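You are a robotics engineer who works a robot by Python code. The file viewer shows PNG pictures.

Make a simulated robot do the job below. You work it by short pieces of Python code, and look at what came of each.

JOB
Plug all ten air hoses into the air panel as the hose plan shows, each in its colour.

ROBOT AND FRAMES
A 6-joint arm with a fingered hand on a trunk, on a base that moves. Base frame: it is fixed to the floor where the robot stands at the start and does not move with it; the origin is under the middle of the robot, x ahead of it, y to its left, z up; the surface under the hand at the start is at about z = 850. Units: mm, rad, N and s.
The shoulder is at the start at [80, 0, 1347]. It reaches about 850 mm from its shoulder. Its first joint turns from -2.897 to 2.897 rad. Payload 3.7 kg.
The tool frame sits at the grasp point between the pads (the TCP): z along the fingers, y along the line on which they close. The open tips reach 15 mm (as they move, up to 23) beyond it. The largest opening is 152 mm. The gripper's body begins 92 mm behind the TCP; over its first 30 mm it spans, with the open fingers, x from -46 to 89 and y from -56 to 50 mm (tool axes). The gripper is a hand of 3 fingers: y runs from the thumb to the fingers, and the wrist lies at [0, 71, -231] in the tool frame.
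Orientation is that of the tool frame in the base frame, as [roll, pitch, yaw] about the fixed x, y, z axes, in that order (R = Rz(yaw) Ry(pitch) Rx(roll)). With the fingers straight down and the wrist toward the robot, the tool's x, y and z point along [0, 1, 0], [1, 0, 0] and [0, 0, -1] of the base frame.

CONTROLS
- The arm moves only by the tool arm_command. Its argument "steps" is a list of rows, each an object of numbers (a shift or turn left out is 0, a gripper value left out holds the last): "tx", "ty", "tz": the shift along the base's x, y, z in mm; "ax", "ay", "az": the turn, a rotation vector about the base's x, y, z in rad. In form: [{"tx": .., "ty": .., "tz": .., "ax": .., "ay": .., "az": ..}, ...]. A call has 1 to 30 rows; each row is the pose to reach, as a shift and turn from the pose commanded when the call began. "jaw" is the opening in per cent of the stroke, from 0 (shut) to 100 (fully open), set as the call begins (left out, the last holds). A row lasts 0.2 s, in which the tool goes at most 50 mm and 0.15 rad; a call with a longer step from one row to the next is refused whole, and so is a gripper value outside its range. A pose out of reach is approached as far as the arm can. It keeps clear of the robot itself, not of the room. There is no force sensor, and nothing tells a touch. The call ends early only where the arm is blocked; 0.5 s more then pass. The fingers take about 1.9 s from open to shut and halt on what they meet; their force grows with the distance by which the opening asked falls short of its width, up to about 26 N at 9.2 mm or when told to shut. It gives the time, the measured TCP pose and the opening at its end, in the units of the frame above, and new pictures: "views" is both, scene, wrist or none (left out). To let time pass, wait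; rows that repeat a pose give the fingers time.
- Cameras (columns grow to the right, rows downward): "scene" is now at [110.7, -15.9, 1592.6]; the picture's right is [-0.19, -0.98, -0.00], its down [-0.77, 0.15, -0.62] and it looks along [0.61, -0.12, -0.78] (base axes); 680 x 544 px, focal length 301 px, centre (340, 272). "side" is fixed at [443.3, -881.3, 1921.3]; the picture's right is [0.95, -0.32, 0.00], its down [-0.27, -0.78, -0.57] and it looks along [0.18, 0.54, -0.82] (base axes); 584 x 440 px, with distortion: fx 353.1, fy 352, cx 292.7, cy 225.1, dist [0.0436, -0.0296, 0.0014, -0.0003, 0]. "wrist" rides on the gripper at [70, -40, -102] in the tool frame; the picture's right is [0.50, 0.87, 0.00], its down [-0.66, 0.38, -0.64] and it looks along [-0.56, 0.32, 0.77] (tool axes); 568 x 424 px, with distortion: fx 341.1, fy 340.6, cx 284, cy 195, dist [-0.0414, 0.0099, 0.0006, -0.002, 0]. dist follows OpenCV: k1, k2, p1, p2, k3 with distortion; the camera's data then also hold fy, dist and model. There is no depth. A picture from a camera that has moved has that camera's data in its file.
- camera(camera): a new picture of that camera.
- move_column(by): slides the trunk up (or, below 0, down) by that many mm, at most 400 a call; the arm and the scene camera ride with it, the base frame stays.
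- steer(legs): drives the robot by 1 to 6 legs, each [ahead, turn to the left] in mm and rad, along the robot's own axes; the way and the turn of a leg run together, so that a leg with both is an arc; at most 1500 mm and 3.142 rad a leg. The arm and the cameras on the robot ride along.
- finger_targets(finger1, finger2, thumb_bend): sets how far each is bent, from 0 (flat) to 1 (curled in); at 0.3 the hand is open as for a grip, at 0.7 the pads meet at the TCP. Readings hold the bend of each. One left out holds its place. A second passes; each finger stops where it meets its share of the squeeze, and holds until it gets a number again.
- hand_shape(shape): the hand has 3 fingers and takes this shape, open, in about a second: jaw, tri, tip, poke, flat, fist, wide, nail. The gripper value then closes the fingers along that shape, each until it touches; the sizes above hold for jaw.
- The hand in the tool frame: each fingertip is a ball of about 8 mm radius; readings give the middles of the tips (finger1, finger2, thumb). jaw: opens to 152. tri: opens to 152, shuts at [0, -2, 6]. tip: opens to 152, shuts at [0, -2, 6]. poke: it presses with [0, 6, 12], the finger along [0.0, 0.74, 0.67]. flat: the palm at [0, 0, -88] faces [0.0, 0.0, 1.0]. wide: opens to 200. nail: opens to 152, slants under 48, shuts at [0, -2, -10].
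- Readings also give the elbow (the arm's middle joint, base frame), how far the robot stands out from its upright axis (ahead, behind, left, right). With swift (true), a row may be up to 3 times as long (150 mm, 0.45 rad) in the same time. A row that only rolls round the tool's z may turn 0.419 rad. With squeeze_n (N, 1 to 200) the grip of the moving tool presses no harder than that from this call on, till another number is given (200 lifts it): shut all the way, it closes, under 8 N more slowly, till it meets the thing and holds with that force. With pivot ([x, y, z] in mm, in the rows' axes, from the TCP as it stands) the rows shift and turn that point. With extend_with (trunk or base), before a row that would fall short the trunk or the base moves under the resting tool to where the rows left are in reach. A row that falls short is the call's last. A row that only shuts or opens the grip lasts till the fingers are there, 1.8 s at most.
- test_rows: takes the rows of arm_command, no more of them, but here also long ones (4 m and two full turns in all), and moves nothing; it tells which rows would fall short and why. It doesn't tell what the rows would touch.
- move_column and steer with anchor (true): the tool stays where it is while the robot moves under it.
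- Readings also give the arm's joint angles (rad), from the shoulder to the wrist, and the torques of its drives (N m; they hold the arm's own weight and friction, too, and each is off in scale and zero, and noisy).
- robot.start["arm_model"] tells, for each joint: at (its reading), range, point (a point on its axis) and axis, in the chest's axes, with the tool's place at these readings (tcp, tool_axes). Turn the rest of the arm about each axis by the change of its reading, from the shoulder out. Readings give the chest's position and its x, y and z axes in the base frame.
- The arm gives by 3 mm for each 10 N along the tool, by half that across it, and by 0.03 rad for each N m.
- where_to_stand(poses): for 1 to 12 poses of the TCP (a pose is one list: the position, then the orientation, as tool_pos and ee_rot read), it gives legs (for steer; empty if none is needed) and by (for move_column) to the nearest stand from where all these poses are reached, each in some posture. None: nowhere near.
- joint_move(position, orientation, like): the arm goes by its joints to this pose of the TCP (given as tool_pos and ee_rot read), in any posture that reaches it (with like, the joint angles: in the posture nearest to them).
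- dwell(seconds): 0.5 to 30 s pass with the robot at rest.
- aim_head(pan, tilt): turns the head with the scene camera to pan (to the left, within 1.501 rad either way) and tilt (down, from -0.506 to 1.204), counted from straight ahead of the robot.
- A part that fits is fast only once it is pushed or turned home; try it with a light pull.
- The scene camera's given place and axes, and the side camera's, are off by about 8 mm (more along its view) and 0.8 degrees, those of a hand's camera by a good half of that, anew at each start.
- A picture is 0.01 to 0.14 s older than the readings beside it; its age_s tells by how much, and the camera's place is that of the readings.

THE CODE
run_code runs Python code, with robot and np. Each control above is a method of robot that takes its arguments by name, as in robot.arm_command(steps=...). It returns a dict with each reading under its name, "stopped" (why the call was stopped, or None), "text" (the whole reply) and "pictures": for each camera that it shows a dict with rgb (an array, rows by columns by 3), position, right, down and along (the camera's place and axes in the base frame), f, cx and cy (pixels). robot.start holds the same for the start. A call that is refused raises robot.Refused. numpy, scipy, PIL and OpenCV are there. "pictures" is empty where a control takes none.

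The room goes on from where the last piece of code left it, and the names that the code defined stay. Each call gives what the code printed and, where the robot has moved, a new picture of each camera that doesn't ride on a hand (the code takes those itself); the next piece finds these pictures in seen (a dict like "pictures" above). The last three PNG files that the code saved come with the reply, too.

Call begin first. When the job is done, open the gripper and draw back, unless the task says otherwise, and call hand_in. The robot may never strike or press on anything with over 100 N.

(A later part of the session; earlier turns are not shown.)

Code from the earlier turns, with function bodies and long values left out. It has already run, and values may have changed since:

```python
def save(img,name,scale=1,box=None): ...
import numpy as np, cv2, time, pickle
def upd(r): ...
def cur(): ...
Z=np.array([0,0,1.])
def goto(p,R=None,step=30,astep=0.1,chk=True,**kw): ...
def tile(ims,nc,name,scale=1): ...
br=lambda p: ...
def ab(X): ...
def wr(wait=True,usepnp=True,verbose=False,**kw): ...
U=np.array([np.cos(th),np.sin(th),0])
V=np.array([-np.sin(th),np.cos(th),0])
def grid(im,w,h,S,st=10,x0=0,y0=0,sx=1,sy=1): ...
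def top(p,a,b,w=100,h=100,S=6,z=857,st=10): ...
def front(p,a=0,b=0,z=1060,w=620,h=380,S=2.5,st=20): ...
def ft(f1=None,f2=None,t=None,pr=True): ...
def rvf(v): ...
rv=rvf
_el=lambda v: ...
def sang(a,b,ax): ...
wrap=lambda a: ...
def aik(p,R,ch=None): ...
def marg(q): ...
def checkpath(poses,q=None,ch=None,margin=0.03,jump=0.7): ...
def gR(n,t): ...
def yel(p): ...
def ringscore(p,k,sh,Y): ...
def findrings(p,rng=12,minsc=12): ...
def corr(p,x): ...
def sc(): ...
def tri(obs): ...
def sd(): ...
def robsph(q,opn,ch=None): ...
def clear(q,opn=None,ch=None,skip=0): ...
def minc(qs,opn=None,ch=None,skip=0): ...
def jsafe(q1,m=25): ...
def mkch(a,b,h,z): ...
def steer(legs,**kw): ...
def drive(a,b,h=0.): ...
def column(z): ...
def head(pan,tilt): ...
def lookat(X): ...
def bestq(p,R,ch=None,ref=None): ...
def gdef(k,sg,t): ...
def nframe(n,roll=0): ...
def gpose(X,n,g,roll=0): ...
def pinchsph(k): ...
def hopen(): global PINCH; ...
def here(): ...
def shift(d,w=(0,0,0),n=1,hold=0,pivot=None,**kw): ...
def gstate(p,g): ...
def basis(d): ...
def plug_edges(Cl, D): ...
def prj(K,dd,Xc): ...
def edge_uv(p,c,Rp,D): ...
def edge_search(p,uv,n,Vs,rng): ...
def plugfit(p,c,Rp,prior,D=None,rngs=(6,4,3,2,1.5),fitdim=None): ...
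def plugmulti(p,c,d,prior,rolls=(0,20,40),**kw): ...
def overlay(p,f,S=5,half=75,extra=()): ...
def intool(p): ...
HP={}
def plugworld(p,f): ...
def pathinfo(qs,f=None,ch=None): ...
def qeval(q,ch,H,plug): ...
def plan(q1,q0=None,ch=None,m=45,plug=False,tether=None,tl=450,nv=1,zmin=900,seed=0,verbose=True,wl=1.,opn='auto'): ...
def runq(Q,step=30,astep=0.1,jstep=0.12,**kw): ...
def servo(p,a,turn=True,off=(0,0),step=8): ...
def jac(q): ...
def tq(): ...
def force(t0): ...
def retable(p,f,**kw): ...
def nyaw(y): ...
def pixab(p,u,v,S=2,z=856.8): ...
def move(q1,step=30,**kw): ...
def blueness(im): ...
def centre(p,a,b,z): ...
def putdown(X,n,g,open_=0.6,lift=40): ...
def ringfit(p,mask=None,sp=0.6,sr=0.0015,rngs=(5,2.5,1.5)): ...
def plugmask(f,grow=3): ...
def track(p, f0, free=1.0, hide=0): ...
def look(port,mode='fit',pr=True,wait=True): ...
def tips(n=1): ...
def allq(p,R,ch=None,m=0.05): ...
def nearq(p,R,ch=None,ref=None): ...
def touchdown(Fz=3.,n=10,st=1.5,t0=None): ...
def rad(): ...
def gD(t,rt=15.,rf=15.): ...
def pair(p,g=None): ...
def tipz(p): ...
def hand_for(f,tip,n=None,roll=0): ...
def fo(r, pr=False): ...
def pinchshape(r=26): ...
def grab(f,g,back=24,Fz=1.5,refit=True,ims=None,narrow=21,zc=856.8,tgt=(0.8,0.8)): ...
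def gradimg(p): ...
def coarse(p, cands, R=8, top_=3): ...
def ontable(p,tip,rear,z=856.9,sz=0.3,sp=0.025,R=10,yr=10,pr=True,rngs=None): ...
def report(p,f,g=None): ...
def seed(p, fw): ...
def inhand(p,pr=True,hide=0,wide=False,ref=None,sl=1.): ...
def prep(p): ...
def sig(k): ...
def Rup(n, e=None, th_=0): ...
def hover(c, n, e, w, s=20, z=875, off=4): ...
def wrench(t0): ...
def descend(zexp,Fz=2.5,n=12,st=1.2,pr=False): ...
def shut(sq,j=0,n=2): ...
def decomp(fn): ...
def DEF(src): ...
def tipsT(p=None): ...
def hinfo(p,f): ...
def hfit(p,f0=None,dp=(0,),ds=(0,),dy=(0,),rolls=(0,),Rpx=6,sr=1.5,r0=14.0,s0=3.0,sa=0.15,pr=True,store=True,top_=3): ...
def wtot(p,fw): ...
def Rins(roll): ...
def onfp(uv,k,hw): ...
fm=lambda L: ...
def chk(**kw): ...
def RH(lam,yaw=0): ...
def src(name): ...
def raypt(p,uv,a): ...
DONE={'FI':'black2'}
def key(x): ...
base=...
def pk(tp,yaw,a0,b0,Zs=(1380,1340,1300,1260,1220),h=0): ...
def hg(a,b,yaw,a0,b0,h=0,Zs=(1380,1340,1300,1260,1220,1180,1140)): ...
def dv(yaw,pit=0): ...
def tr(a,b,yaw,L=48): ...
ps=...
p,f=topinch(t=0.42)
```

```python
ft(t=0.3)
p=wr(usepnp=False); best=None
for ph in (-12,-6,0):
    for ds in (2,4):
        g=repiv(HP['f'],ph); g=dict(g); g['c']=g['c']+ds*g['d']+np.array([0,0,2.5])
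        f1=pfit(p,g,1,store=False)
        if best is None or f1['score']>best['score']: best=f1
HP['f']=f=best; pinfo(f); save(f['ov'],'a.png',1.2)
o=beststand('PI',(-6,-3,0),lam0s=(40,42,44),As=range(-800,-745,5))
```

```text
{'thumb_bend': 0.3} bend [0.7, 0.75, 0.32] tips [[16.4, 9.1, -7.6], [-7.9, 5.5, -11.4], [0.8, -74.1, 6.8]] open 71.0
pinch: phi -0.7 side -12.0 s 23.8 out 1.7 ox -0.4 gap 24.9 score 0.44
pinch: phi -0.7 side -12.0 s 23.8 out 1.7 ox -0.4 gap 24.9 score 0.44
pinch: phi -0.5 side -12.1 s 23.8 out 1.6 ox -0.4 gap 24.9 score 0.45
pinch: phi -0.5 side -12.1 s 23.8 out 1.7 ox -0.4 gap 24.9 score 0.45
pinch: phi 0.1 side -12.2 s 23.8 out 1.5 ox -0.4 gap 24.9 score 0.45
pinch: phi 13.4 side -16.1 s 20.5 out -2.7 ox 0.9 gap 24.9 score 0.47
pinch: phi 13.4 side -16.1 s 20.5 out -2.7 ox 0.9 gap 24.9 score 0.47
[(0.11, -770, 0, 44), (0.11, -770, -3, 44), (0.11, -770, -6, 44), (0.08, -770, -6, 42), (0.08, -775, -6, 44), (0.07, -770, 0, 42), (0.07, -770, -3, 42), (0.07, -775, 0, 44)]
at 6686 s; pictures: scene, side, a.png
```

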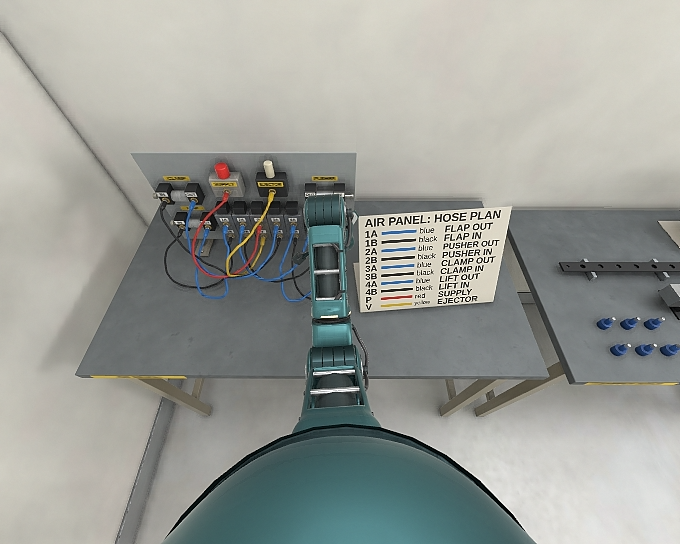

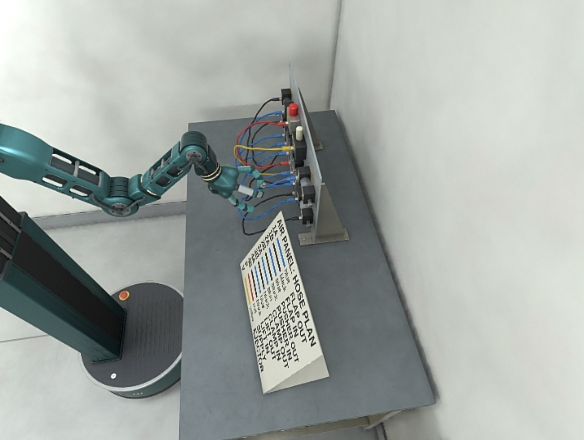

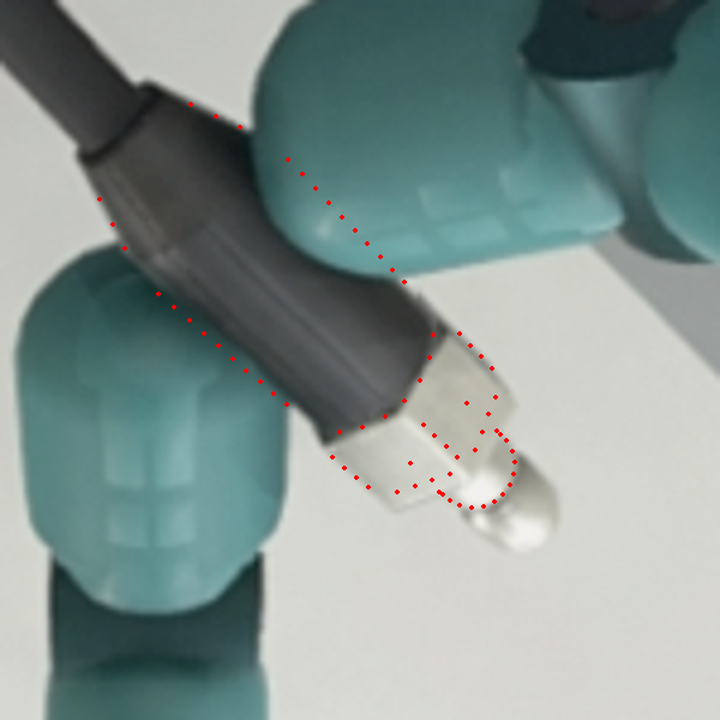

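```python
g=dict(repiv(HP['f'],-10)); g['c']=g['c']+3*g['d']+np.array([0,0,2.5])
f=pfit(p,g,0); HP['f']=f; save(f['ov'],'a.png',1.2)
o=beststand('PI',(-6,-3,0),lam0s=(40,42,44),As=range(-800,-745,5))
```

```text
pinch: phi 0.5 side -12.3 s 23.7 out 1.3 ox -0.3 gap 24.9 score 0.44
[(0.11, -770, 0, 44), (0.11, -770, -3, 44), (0.11, -770, -6, 44), (0.07, -770, -6, 42), (0.07, -775, -3, 44), (0.07, -775, -6, 44), (0.06, -770, 0, 42), (0.06, -770, -3, 42)]
at 6686 s; pictures: a.png
```

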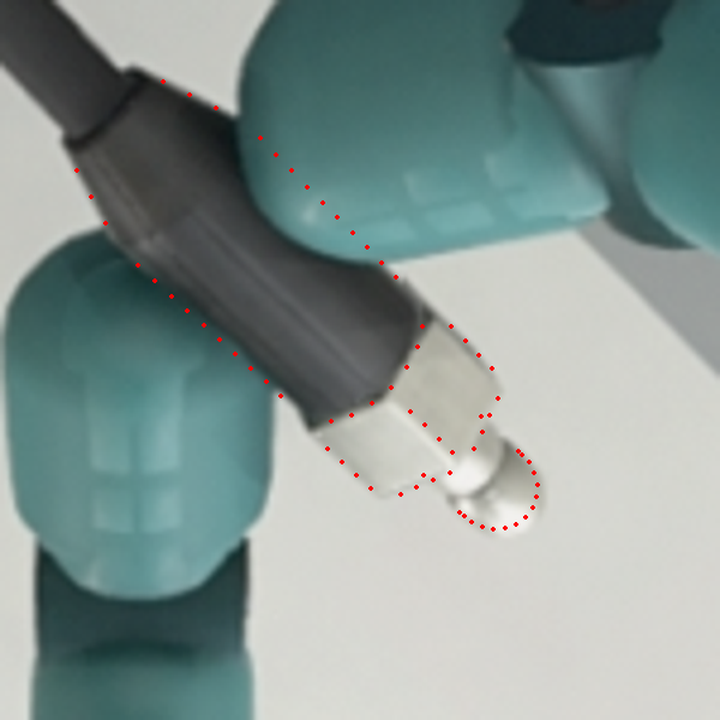

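```python
X,R=cur(); goto(X+25*U+3*Z,R,step=8)
toa(-762,True); print(base())
for ro in (-3,-7):
    E=plan_entry('PI',roll=ro,lam0=41,lam1=60); (P0,R0),(P1,R1)=E['ent'],E['fin']; T=tipsT(wr(usepnp=False))
    X,R=cur()
    for nm,(P,Rr) in (('mid',((X+P1-45*U)/2,R1)),('f45',(P1-45*U,R1)),('f27',(P1-27*U,R1)),('e22',(P0-22*U,R0)),('ent',(P0+3*U,R0)),('fin',(P1+6*U,R1))):
        q=bestq(P,Rr); print(' ',nm,ab(P).round(),fingcard(P,Rr,T),plugclr(P,Rr),None if q is None else (round(qm(q),2),round(clear(q,12)['card'])))
```

```text
(np.float64(-763.799716777042), np.float64(-254.14882779795136), np.float64(0.005243936025951967), np.float64(1466.1))
ent yaw 2.0 handa -4.1 plugs (np.float64(14.6), 'PO', 'f0.2') qm 0.13 {'card': 15}
fin yaw 1.0 handa -9.9 plugs (np.float64(23.2), 'LI', 'f2.0') qm 0.44 {'card': 17}
  mid [ -81. -243. 1118.] (31, 'f1.1') (np.float64(61.3), 'PO', 'f0.1') (np.float64(0.21), 30)
  f45 [ -64. -249. 1095.] (11, 'f1.1') (np.float64(46.4), 'PO', 'f0.1') (np.float64(0.32), 12)
  f27 [ -46. -249. 1095.] (20, 'f1.1') (np.float64(37.2), 'PO', 'f0.1') (np.float64(0.37), 16)
  e22 [ -47. -244. 1072.] (17, 'f1.2') (np.float64(23.0), 'PO', 'f0.1') (np.float64(0.21), 15)
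  ent [ -22. -244. 1072.] (23, 'f2.2') (np.float64(14.3), 'PO', 'f0.2') (np.float64(0.11), 14)
  fin [ -13. -249. 1095.] (18, 'f2.2') (np.float64(21.4), 'LI', 'f2.0') (np.float64(0.42), 14)
ent yaw 2.0 handa -4.1 plugs (np.float64(11.4), 'PO', 'f0.2') qm 0.14 {'card': 18}
fin yaw 1.0 handa -9.9 plugs (np.float64(26.8), 'PO', 'f0.1') qm 0.45 {'card': 20}
  mid [ -81. -243. 1117.] (28, 'f2.0') (np.float64(59.4), 'PO', 'f0.1') (np.float64(0.21), 31)
  f45 [ -64. -250. 1096.] (14, 'f1.1') (np.float64(45.3), 'PO', 'f0.1') (np.float64(0.31), 15)
  f27 [ -46. -250. 1096.] (16, 'f2.1') (np.float64(35.7), 'PO', 'f0.1') (np.float64(0.36), 19)
  e22 [ -47. -246. 1072.] (20, 'f2.1') (np.float64(21.3), 'PO', 'f0.2') (np.float64(0.2), 19)
  ent [ -22. -246. 1072.] (20, 'f2.2') (np.float64(11.0), 'PO', 'f0.2') (np.float64(0.13), 17)
  fin [ -13. -250. 1096.] (13, 'f2.0') (np.float64(25.5), 'PO', 'f0.2') (np.float64(0.43), 17)
at 6689 s; pictures: scene, side
```

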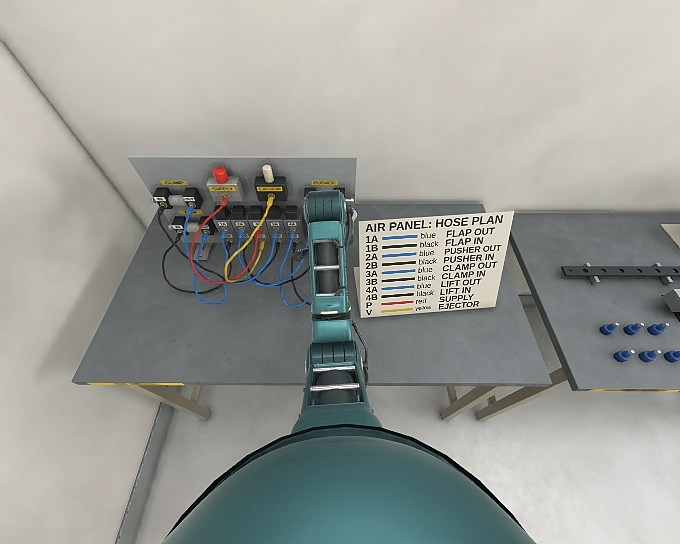

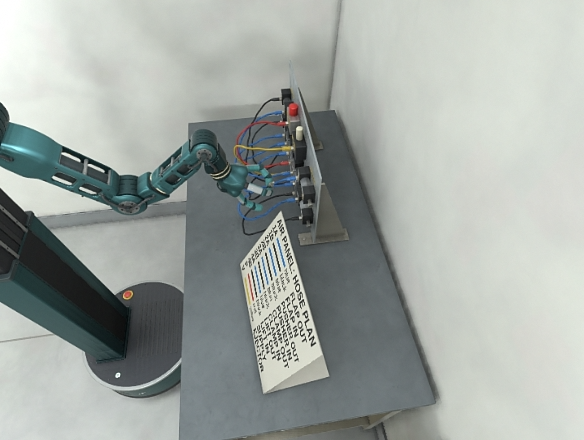

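```python
E=plan_entry('PI',roll=-4,lam0=41,lam1=60); port='PI'; (P0,R0),(P1,R1)=E['ent'],E['fin']
goto(P1-36*U+20*Z+5*V,R1,step=10,astep=0.06); goto(P1-27*U,R1,step=6,hold=1); upd(robot.dwell(seconds=0.5)); E['tb']=tq()
pa=wr(usepnp=False)
goto(P0-20*U,R0,step=8,astep=0.05); goto(P0-9*U,R0,step=6,hold=1)
p=aimlook(port,wide=1); e=p['e']; shift((-5-e[0])*U-e[1]*V-e[2]*Z,n=2,hold=2)
p=aimlook(port); e=p['e']
if np.abs(e[1:]).max()>0.6: shift(-e[1]*V-e[2]*Z,hold=2); p=aimlook(port)
E['ta']=tq(); ims=[p['w']]; pinfo(HP['f'])
if p['sc']>0.5 and np.abs(p['e'][1:]).max()<1.2 and abs(HP['f']['phi'])<9:
    ims+=feed(); print('in',E['in'])
tile(ims[-8:],4,'a.png',0.9); save(pa['rgb'],'b.png',1.0); zoomside()
```

```text
ent yaw 2.0 handa -4.1 plugs (np.float64(13.8), 'PO', 'f0.2') qm 0.15 {'card': 15}
fin yaw 1.0 handa -9.9 plugs (np.float64(24.1), 'LI', 'f2.0') qm 0.44 {'card': 18}
  ball [-8.   0.7  1.2] yaw -6.2 pitch 43.7 phi -3.2 score 0.79 rings 79
  ball [-5.  -0.3  0.5] yaw -6.2 pitch 43.7 phi -3.1 score 0.78 rings 80
pinch: phi -3.1 side -10.4 s 24.3 out 3.1 ox -0.8 gap 24.9 score 0.78
  feed [-2.4 -0.2  0.1] F [-0.1 -0.   0.2] phi -2.9 sd -10.6
  feed [-0.9 -0.3  0.1] F [ 0.1 -0.1  0.2] phi -2.5 sd -10.9
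  feed [ 0.7 -0.4  0.2] F [0.1 0.1 0.1] phi -1.7 sd -11.2
  feed [ 2.2 -0.8 -0.2] F [-0.1  0.1  0.5] phi -2.0 sd -11.7
  feed [ 2.5 -1.  -0.2] F [1.  0.2 0.4] phi -2.5 sd -12.2
  feed [ 2.6 -1.2 -0.1] F [2.8 0.1 2.3] phi -3.0 sd -12.6
in True
at 6705 s; pictures: scene, side, a.png, b.png, z.png
```

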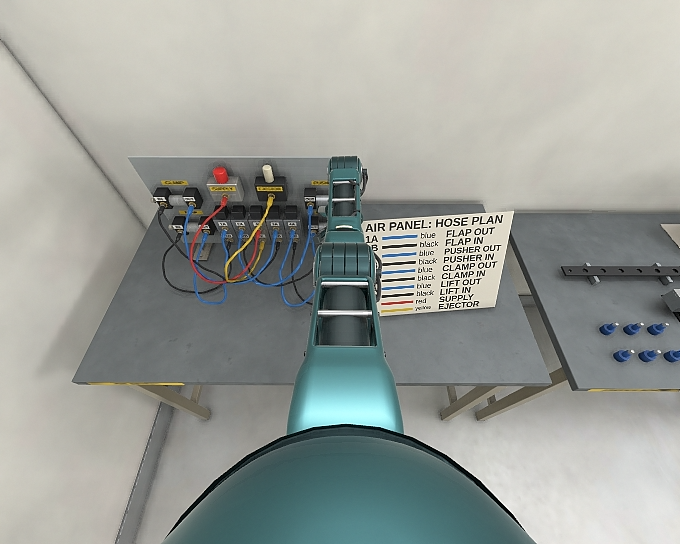

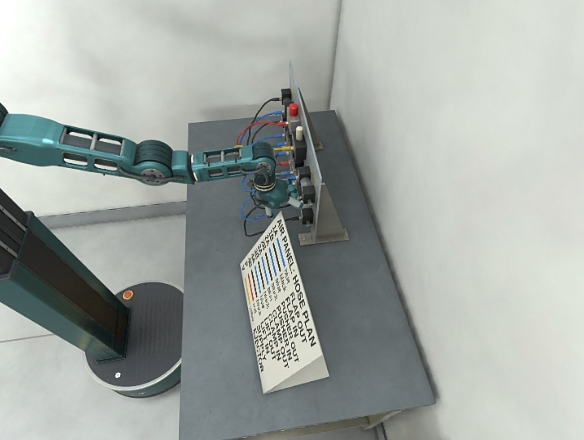

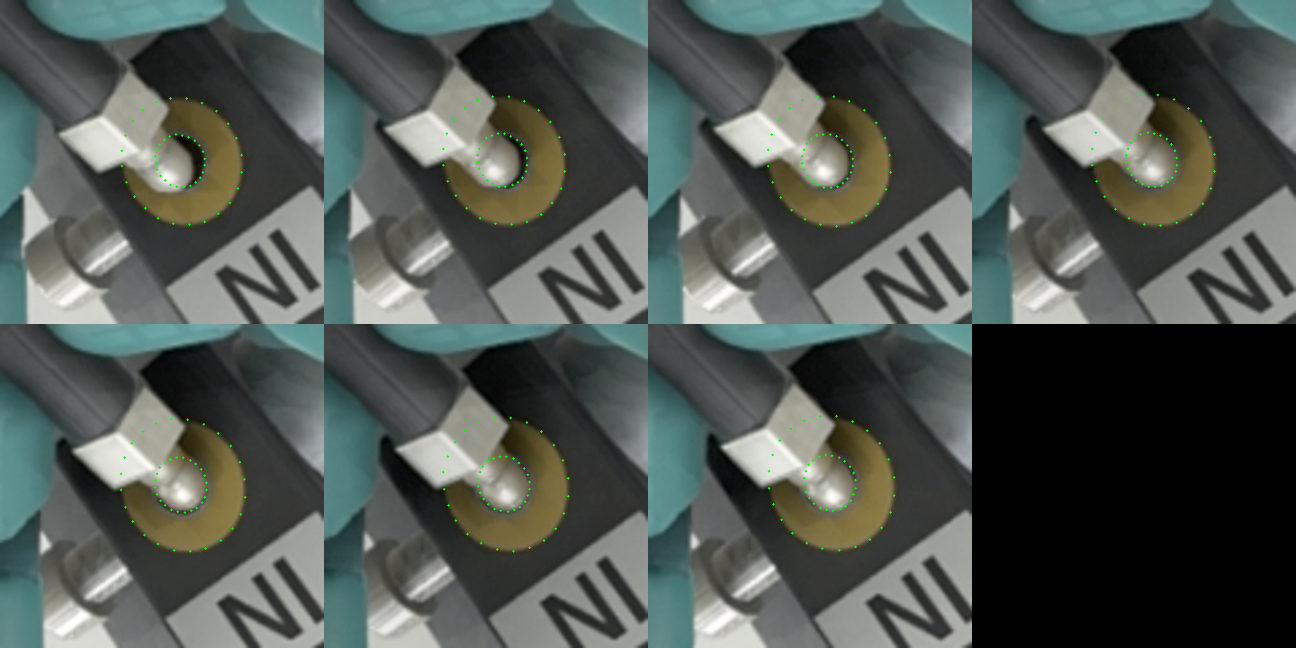

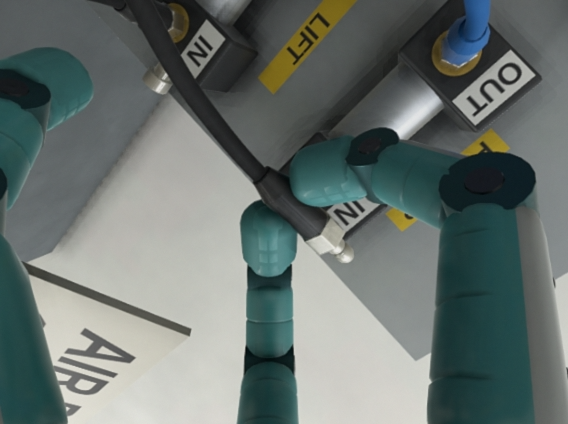

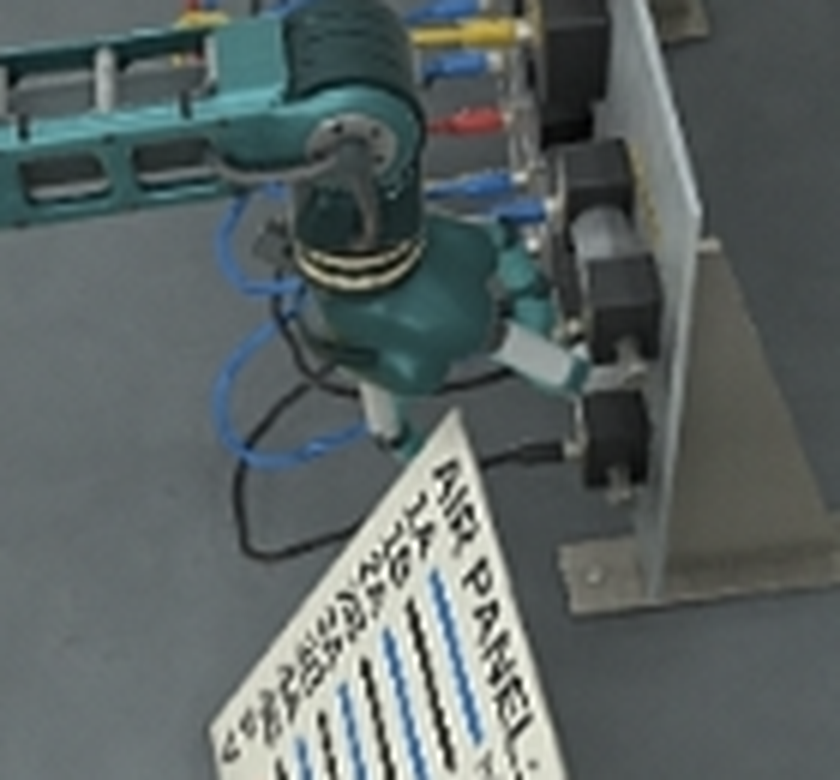

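```python
ims=arc(over=1.0,n=11,Ft=5.5)
p=pstat('PI',HP['E']['tb'],3); tile(ims[-7:]+[p['w']],4,'c.png',0.8); save(p['w'],'d.png',1.7)
```

```text
arc [-24.    4.2 -22. ] |32.8| th 47 F [3.4 0.1 3.9] Fa 5.1 Fp 0.8 gap 25.1
  arc [-25.5   3.5 -20.3] |32.8| th 43 F [ 3.3 -0.4  4.8] Fa 5.7 Fp 1.3 gap 25.1
  arc [-27.    3.  -18.1] |32.7| th 38 F [ 3.3 -0.1  4.4] Fa 5.3 Fp 1.4 gap 25.1
  arc [-28.3   2.5 -15.7] |32.4| th 34 F [ 3.1 -0.2  4.4] Fa 5.0 Fp 1.9 gap 25.1
  arc [-29.9   2.1 -13.1] |32.7| th 29 F [ 3.4 -0.4  3.3] Fa 4.6 Fp 1.3 gap 24.8
  arc [-30.7   1.6 -11. ] |32.6| th 25 F [ 4.8 -0.7  4. ] Fa 6.1 Fp 1.7 gap 24.8
  arc [-31.2   1.1  -8.6] |32.3| th 20 F [ 4.2 -0.9  3.7] Fa 5.3 Fp 2.2 gap 24.8
  arc [-31.5   0.8  -6.3] |32.2| th 16 F [ 4.  -1.2  2.9] Fa 4.7 Fp 2.0 gap 24.8
  arc [-31.3   1.4  -2.6] |31.4| th 10 F [ 4.1 -1.5  2.9] Fa 4.6 Fp 2.5 gap 23.6
  arc [-29.8  -0.   -0.5] |29.8| th 7 F [ 2.9 -1.9  3.1] Fa 3.3 Fp 3.3 gap 24.8
  arc [-28.3   0.4   1.9] |28.4| th 2 F [ 5.2 -2.2  3.5] Fa 5.3 Fp 3.9 gap 24.1
pinch [-28.2   0.4   1.9] dep 9.7 F [ 5.2 -2.2  3.5] gap 24.1
at 6722 s; pictures: scene, side, c.png, d.png
```

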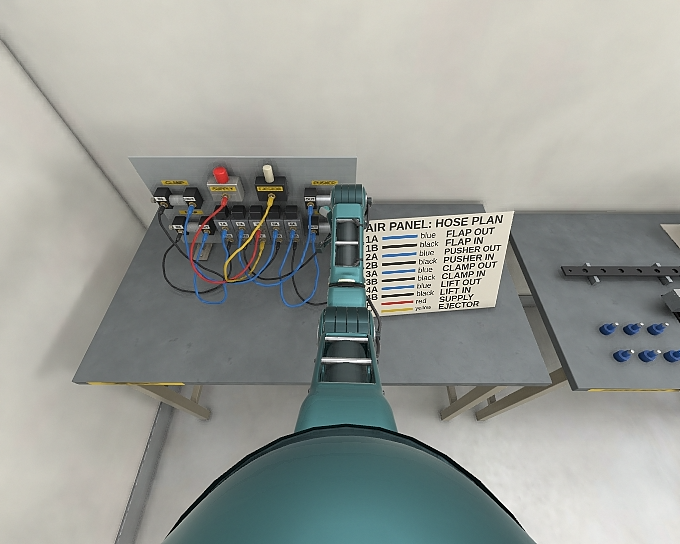

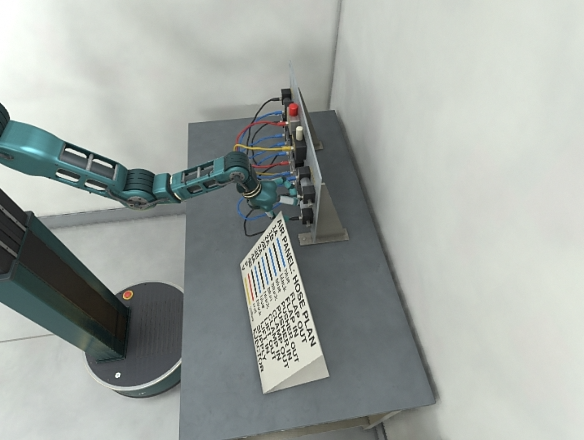

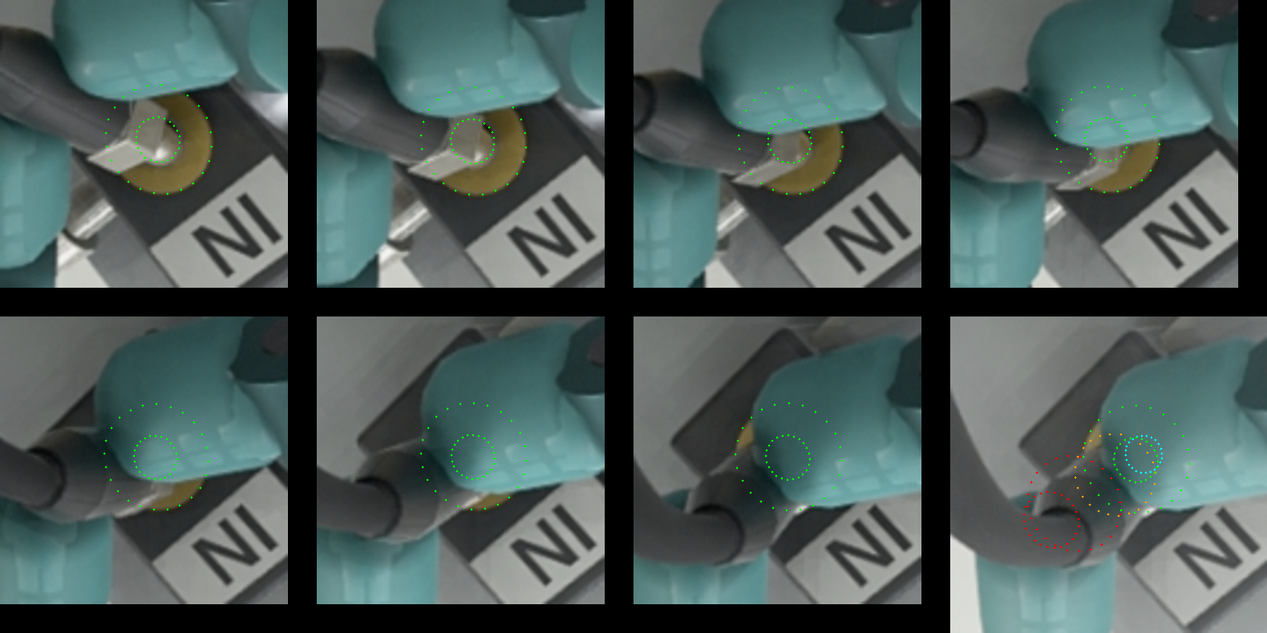

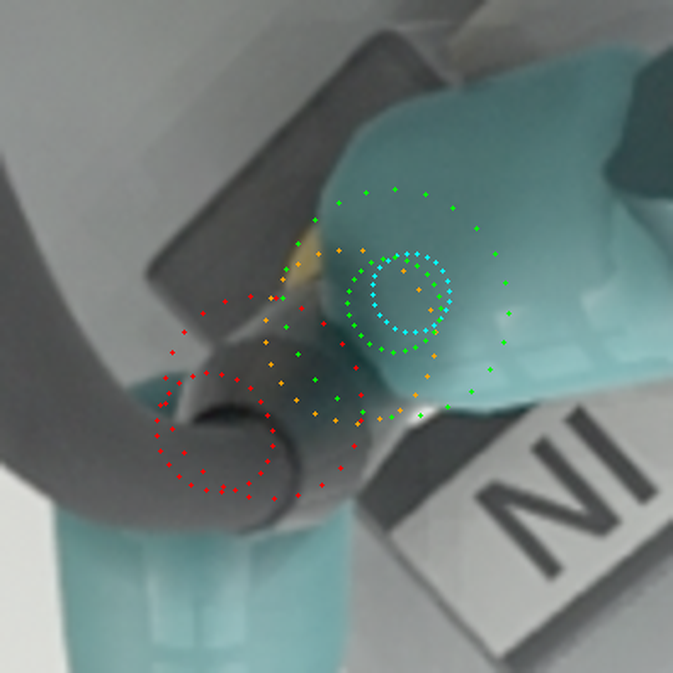

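```python
finish((0.8,0.0))
```

```text
pinch [-28.3   0.4   1.9] dep 9.7 F [ 5.3 -2.1  3.4] gap 24.1
pinch [-27.8   0.4   0.4] dep 10.1 F [ 5.8 -2.3  2.9] gap 24.1
pinch [-25.7   0.7  -0.3] dep 12.2 F [ 5.9 -1.9  2.7] gap 24.1
pinch [-25.1   1.3  -0. ] dep 12.8 F [ 7.7 -2.2  3.3] gap 24.5
pinch [-24.8   1.2  -0.2] dep 13.2 F [10.5 -2.5  3.1] gap 25.2
pinch [-24.2   1.2   0. ] dep 13.8 F [13.6 -2.5  3.5] gap 24.9
pinch [-23.9   1.6  -0. ] dep 14.1 F [15.6 -3.4  4.5] gap 24.9
pinch [-22.8   1.5  -0. ] dep 15.1 F [18.6 -3.7  3.6] gap 24.9
pinch [-22.7   1.3  -0. ] dep 15.2 F [20.9 -3.8  3.7] gap 24.3
pinch [-19.5   0.3   0.5] dep 18.4 F [19.  -3.9  3.7] gap 24.3
  click
pinch [-19.5   0.3   0.3] dep 18.4 F [22.  -3.9  3.5] gap 24.3
handa -2.4
click 8
PI depth 10.8 yaw -6.0 pitch -1.7 score 0.47 n 58
at 6741 s; pictures: scene, side, b.png, a.png
```

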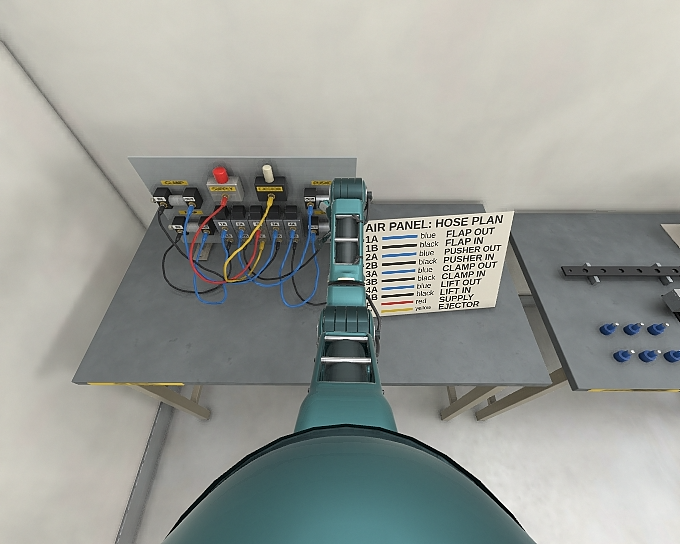

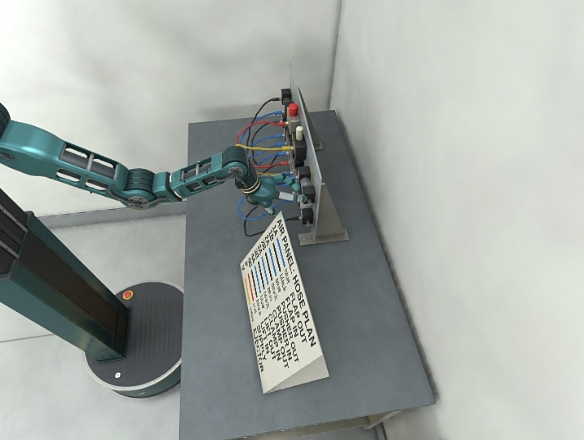

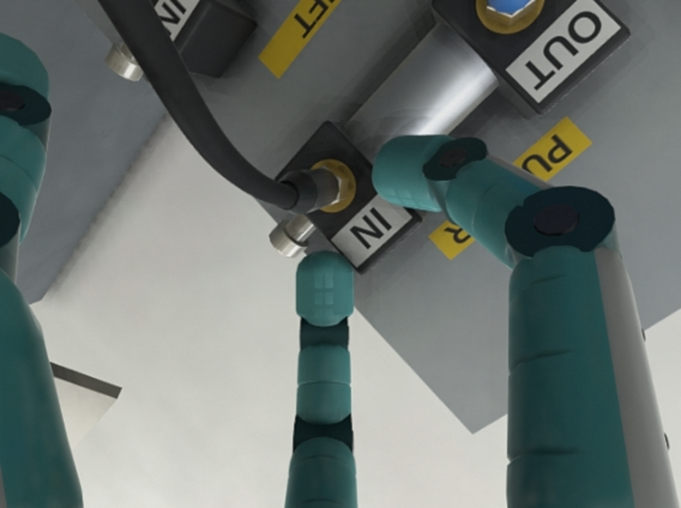

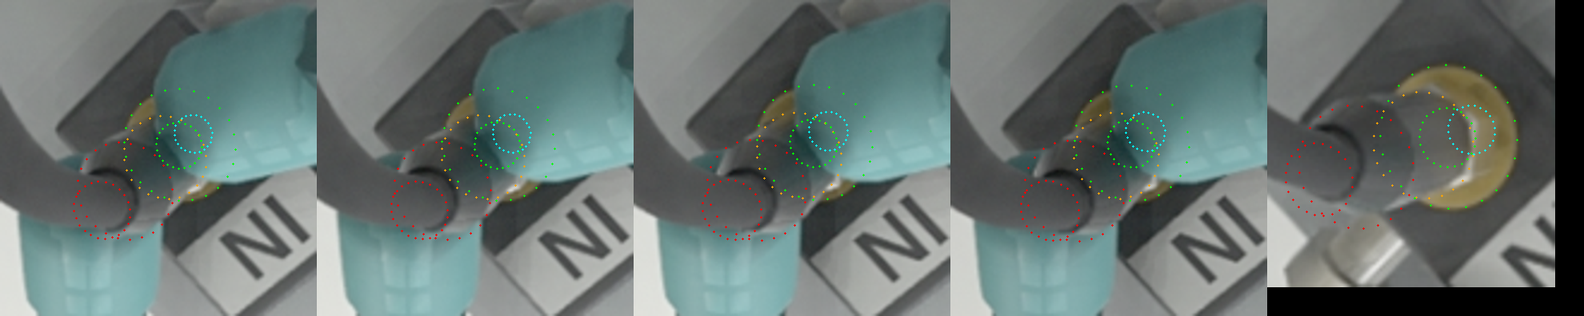

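```python
DONE['PI']=1
T=tipsT(wr(usepnp=False)); print(T.round())
def chkout(ds,dl):
    X,R=cur(); out=[]
    for d in ds:
        for k in range(3):
            X=X+(d[0]*U+d[1]*V+d[2]*Z)/3; R=rv(-V*np.radians(dl/3))@R
            q=bestq(X,R); out.append((fingcard(X,R,T),round(clear(q,30)['card']),ab(X+R@T[2]).round().astype(int).tolist()))
    return out
ds=((-16,2,18),(-22,2,35),(-22,4,38))
o=chkout(ds,3)
for x in o: print(x)
if min(x[0][0] for x in o)>12:
    backout(ds=ds,dl=3); zoomside()
```

```text
[[ 24.  14.   6.]
 [-24.  14.   6.]
 [  0. -91.   5.]]
((17, 'f2.1'), 23, [-67, -266, 1041])
((17, 'f2.1'), 25, [-71, -266, 1047])
((18, 'f2.1'), 28, [-75, -265, 1052])
((18, 'f2.1'), 31, [-81, -264, 1063])
((21, 'f2.1'), 37, [-87, -264, 1074])
((24, 'f2.0'), 44, [-93, -263, 1085])
((29, 'f2.0'), 53, [-99, -262, 1097])
((35, 'f2.0'), 65, [-105, -260, 1110])
((42, 'f2.0'), 77, [-110, -259, 1122])
True (np.float64(13.619631248935178), 'panel')
at 6747 s; pictures: scene, side, c.png, z.png
```

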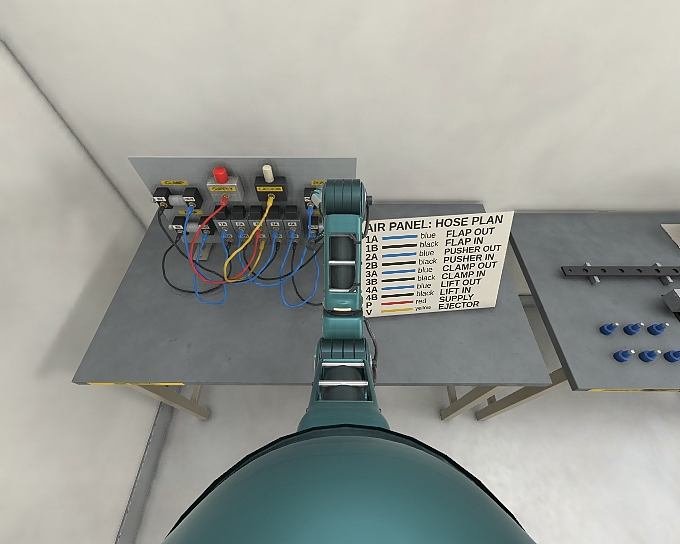

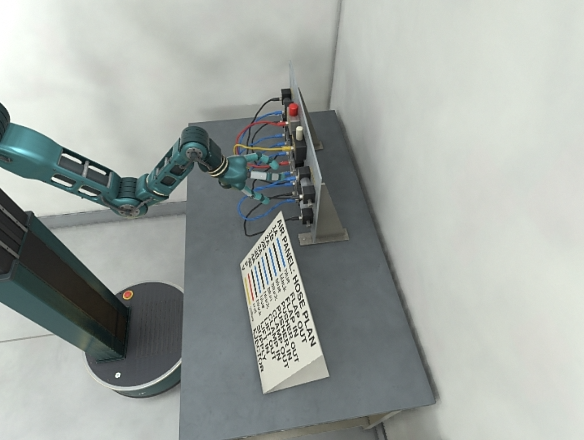

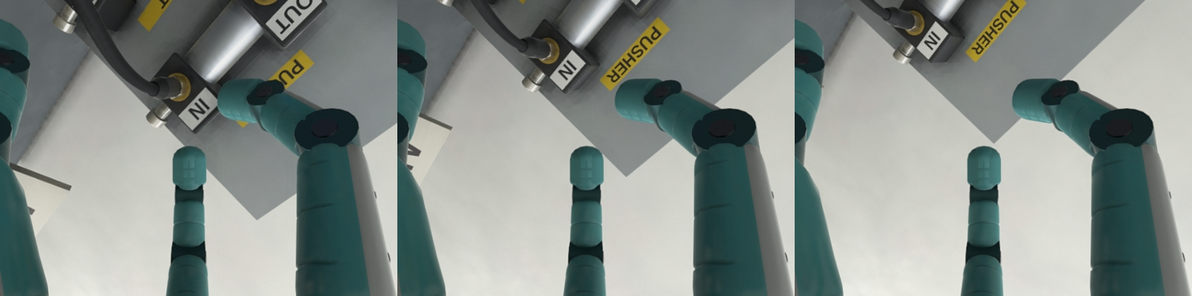

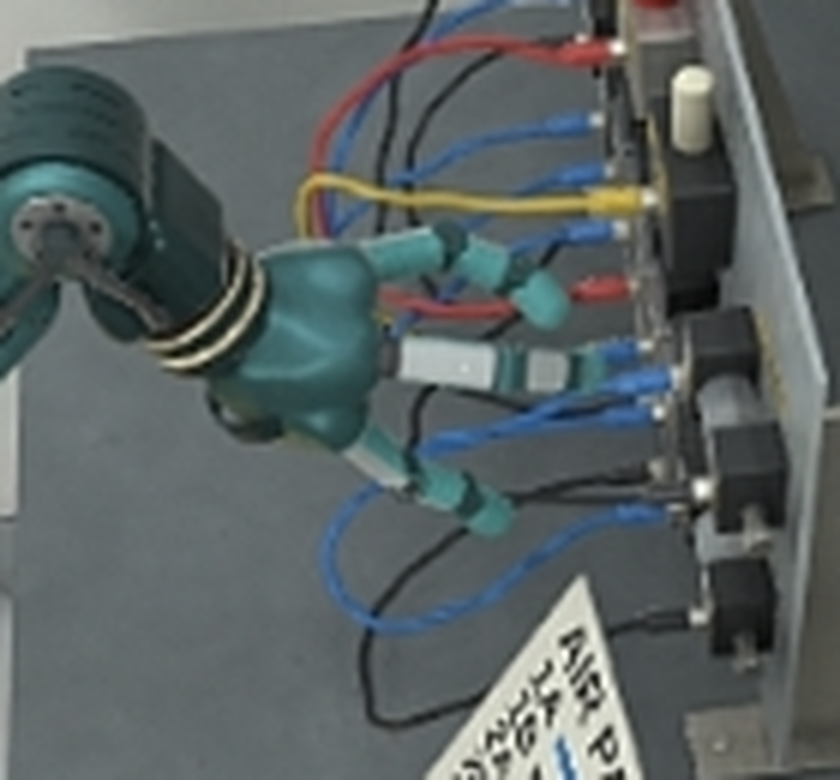

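```python
shape('nail',24)
LOOPS['blkR']=([-200,-255,900],[0,0,1050]); LOOPS['blkR2']=([-130,-258,1000],[0,-170,1112])
with loops(): p=steeplook('PI',['PI','LI','PO','LO'],offs=[(-80,-100,150),(-80,-60,160),(-80,0,170),(-80,100,150)],zmin=1120)
```

```text
(np.float64(0.24952529381593902), array([ 0.19 ,  0.472,  1.638,  0.714, -0.823,  2.644]), (-80, -100, 150), 40, 0.35, 31, array([ -67., -258., 1161.]))
plan ok True min clr 26 len 144 zmax 1241
at 6764 s; pictures: scene, side, a.png, b.png
```

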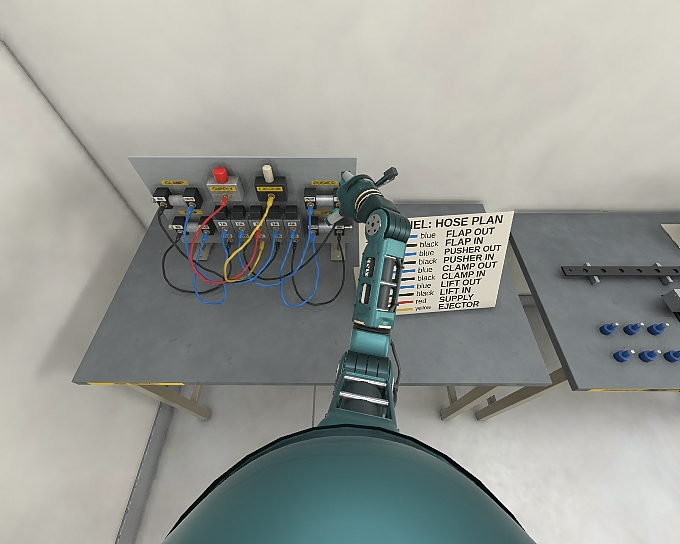

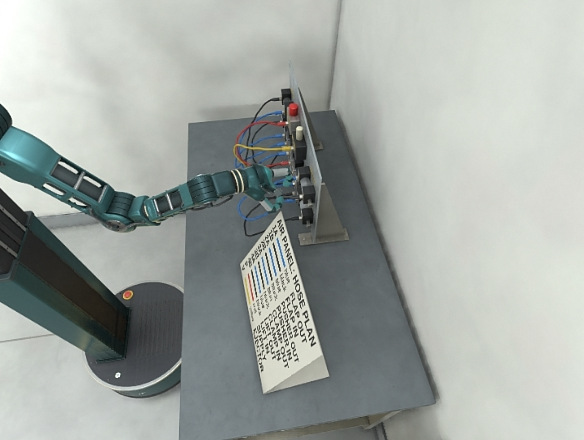

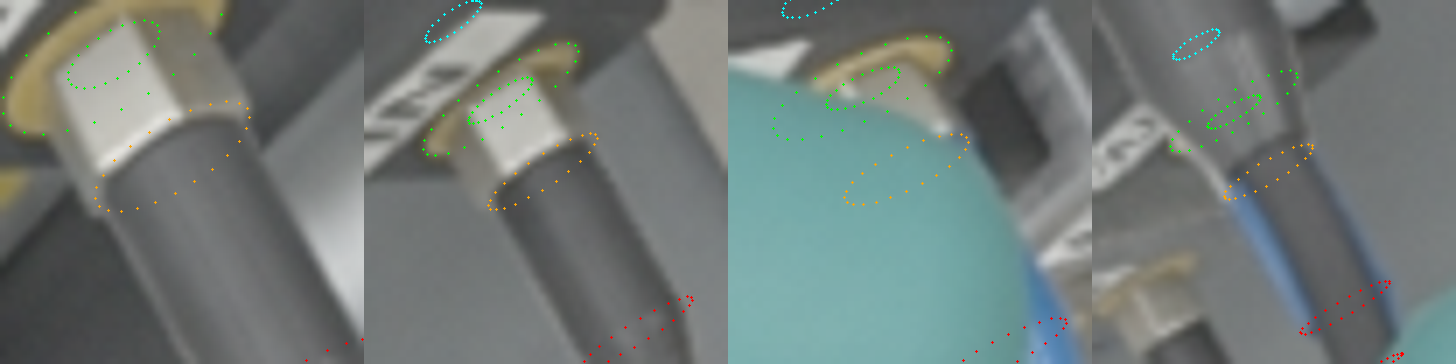

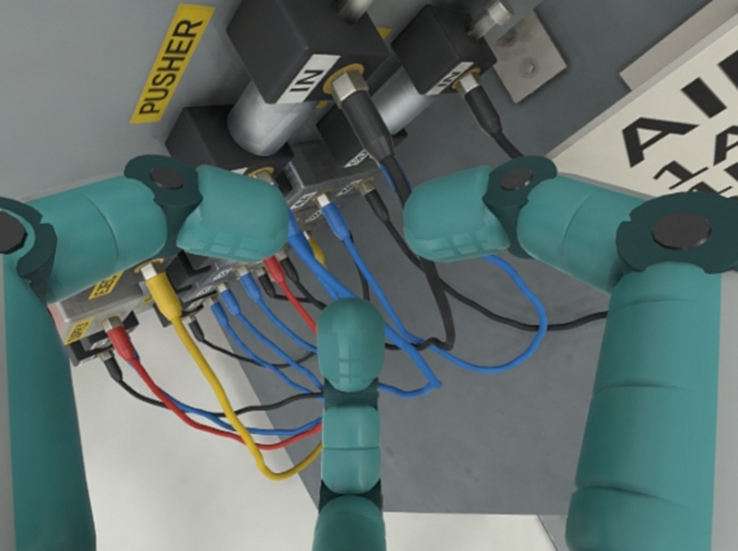

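```python
fs=seatfit(p,'PI',deps=(12,14)); fs=seatfit(p,'LI',deps=(12,14))
VW={'r':p}
with loops(): p=steeplook('PI',['PI','LI','PO','LO'],offs=[(-70,100,150),(-70,70,160),(-80,100,170),(-80,0,170)],zmin=1120)
VW['l']=p
fs=seatfit(p,'PI',deps=(12,14)); fs=seatfit(p,'LI',deps=(12,14))
```

```text
PI depth 12.3 yaw 3.3 pitch -7.2 score 0.64 n 74
LI depth 11.2 yaw 5.8 pitch -15.4 score 0.58 n 78
(np.float64(0.2775909285797117), array([-0.045,  0.754,  1.437,  0.348, -1.736,  1.334]), (-70, 100, 150), 320, 0.35, 27, array([ -63., -233., 1161.]))
plan ok True min clr 27 len 138 zmax 1184 
PI depth 11.1 yaw -9.1 pitch -12.6 score 0.57 n 74
LI depth 10.1 yaw -7.0 pitch -22.4 score 0.58 n 70
at 6776 s; pictures: scene, side, a.png, b.png
```

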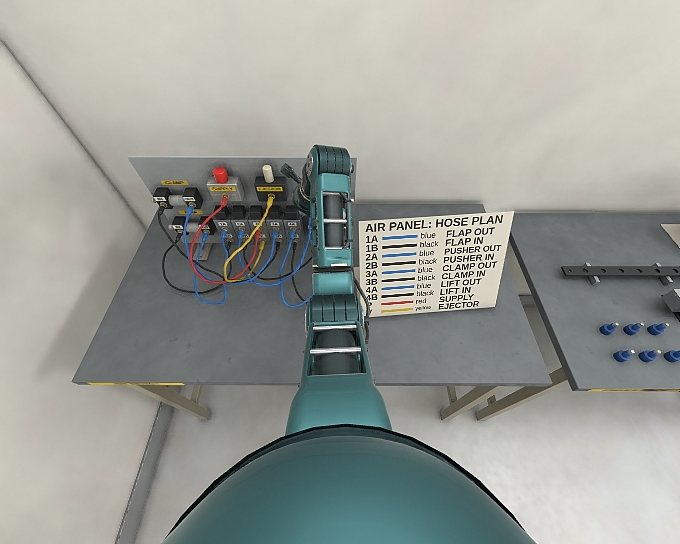

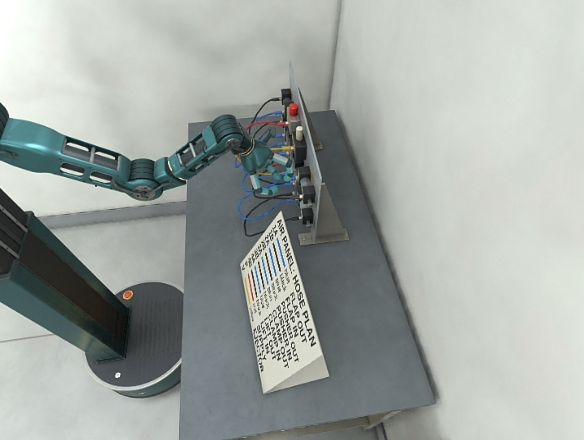

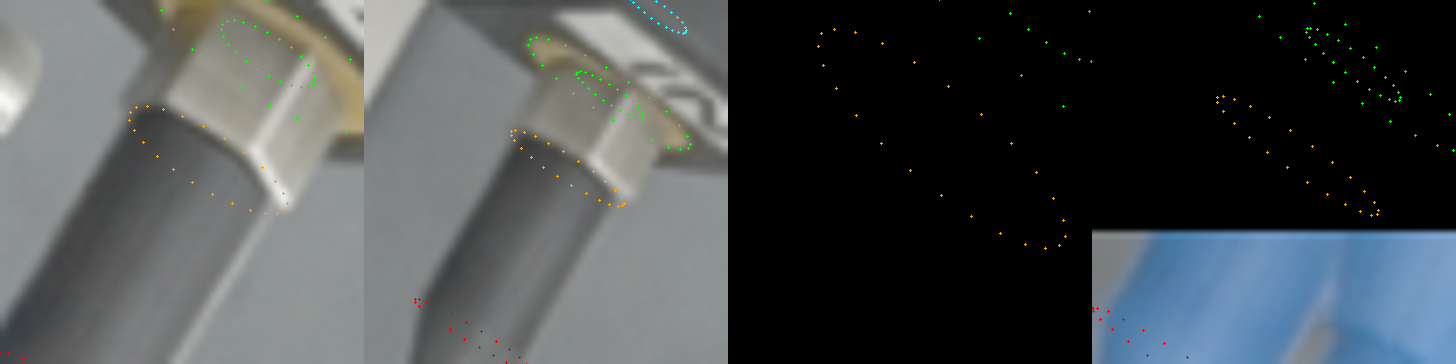

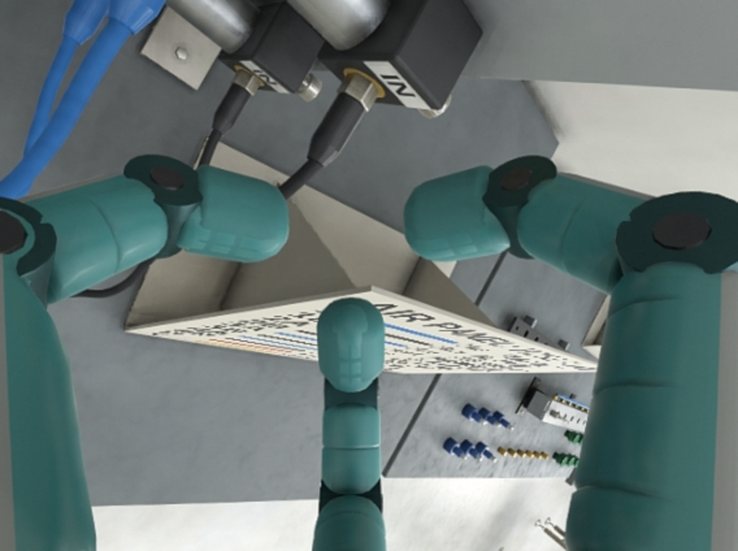

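```python
with loops(): p=steeplook('3A',['4A','4B','3A','3B','P','V','2A','2B'],offs=[(-80,-150,240),(-80,-170,250),(-90,-140,260),(-90,-170,280)],zmin=1120)
```

```text
(np.float64(0.25150589354760794), array([-0.208,  0.758,  1.462, -0.238, -1.257, -2.515]), (-80, -170, 250), 80, 0.35, 31, array([ -65., -122., 1179.]))
plan ok True min clr 30 len 268 zmax 1174
at 6791 s; pictures: scene, side, a.png, b.png
```

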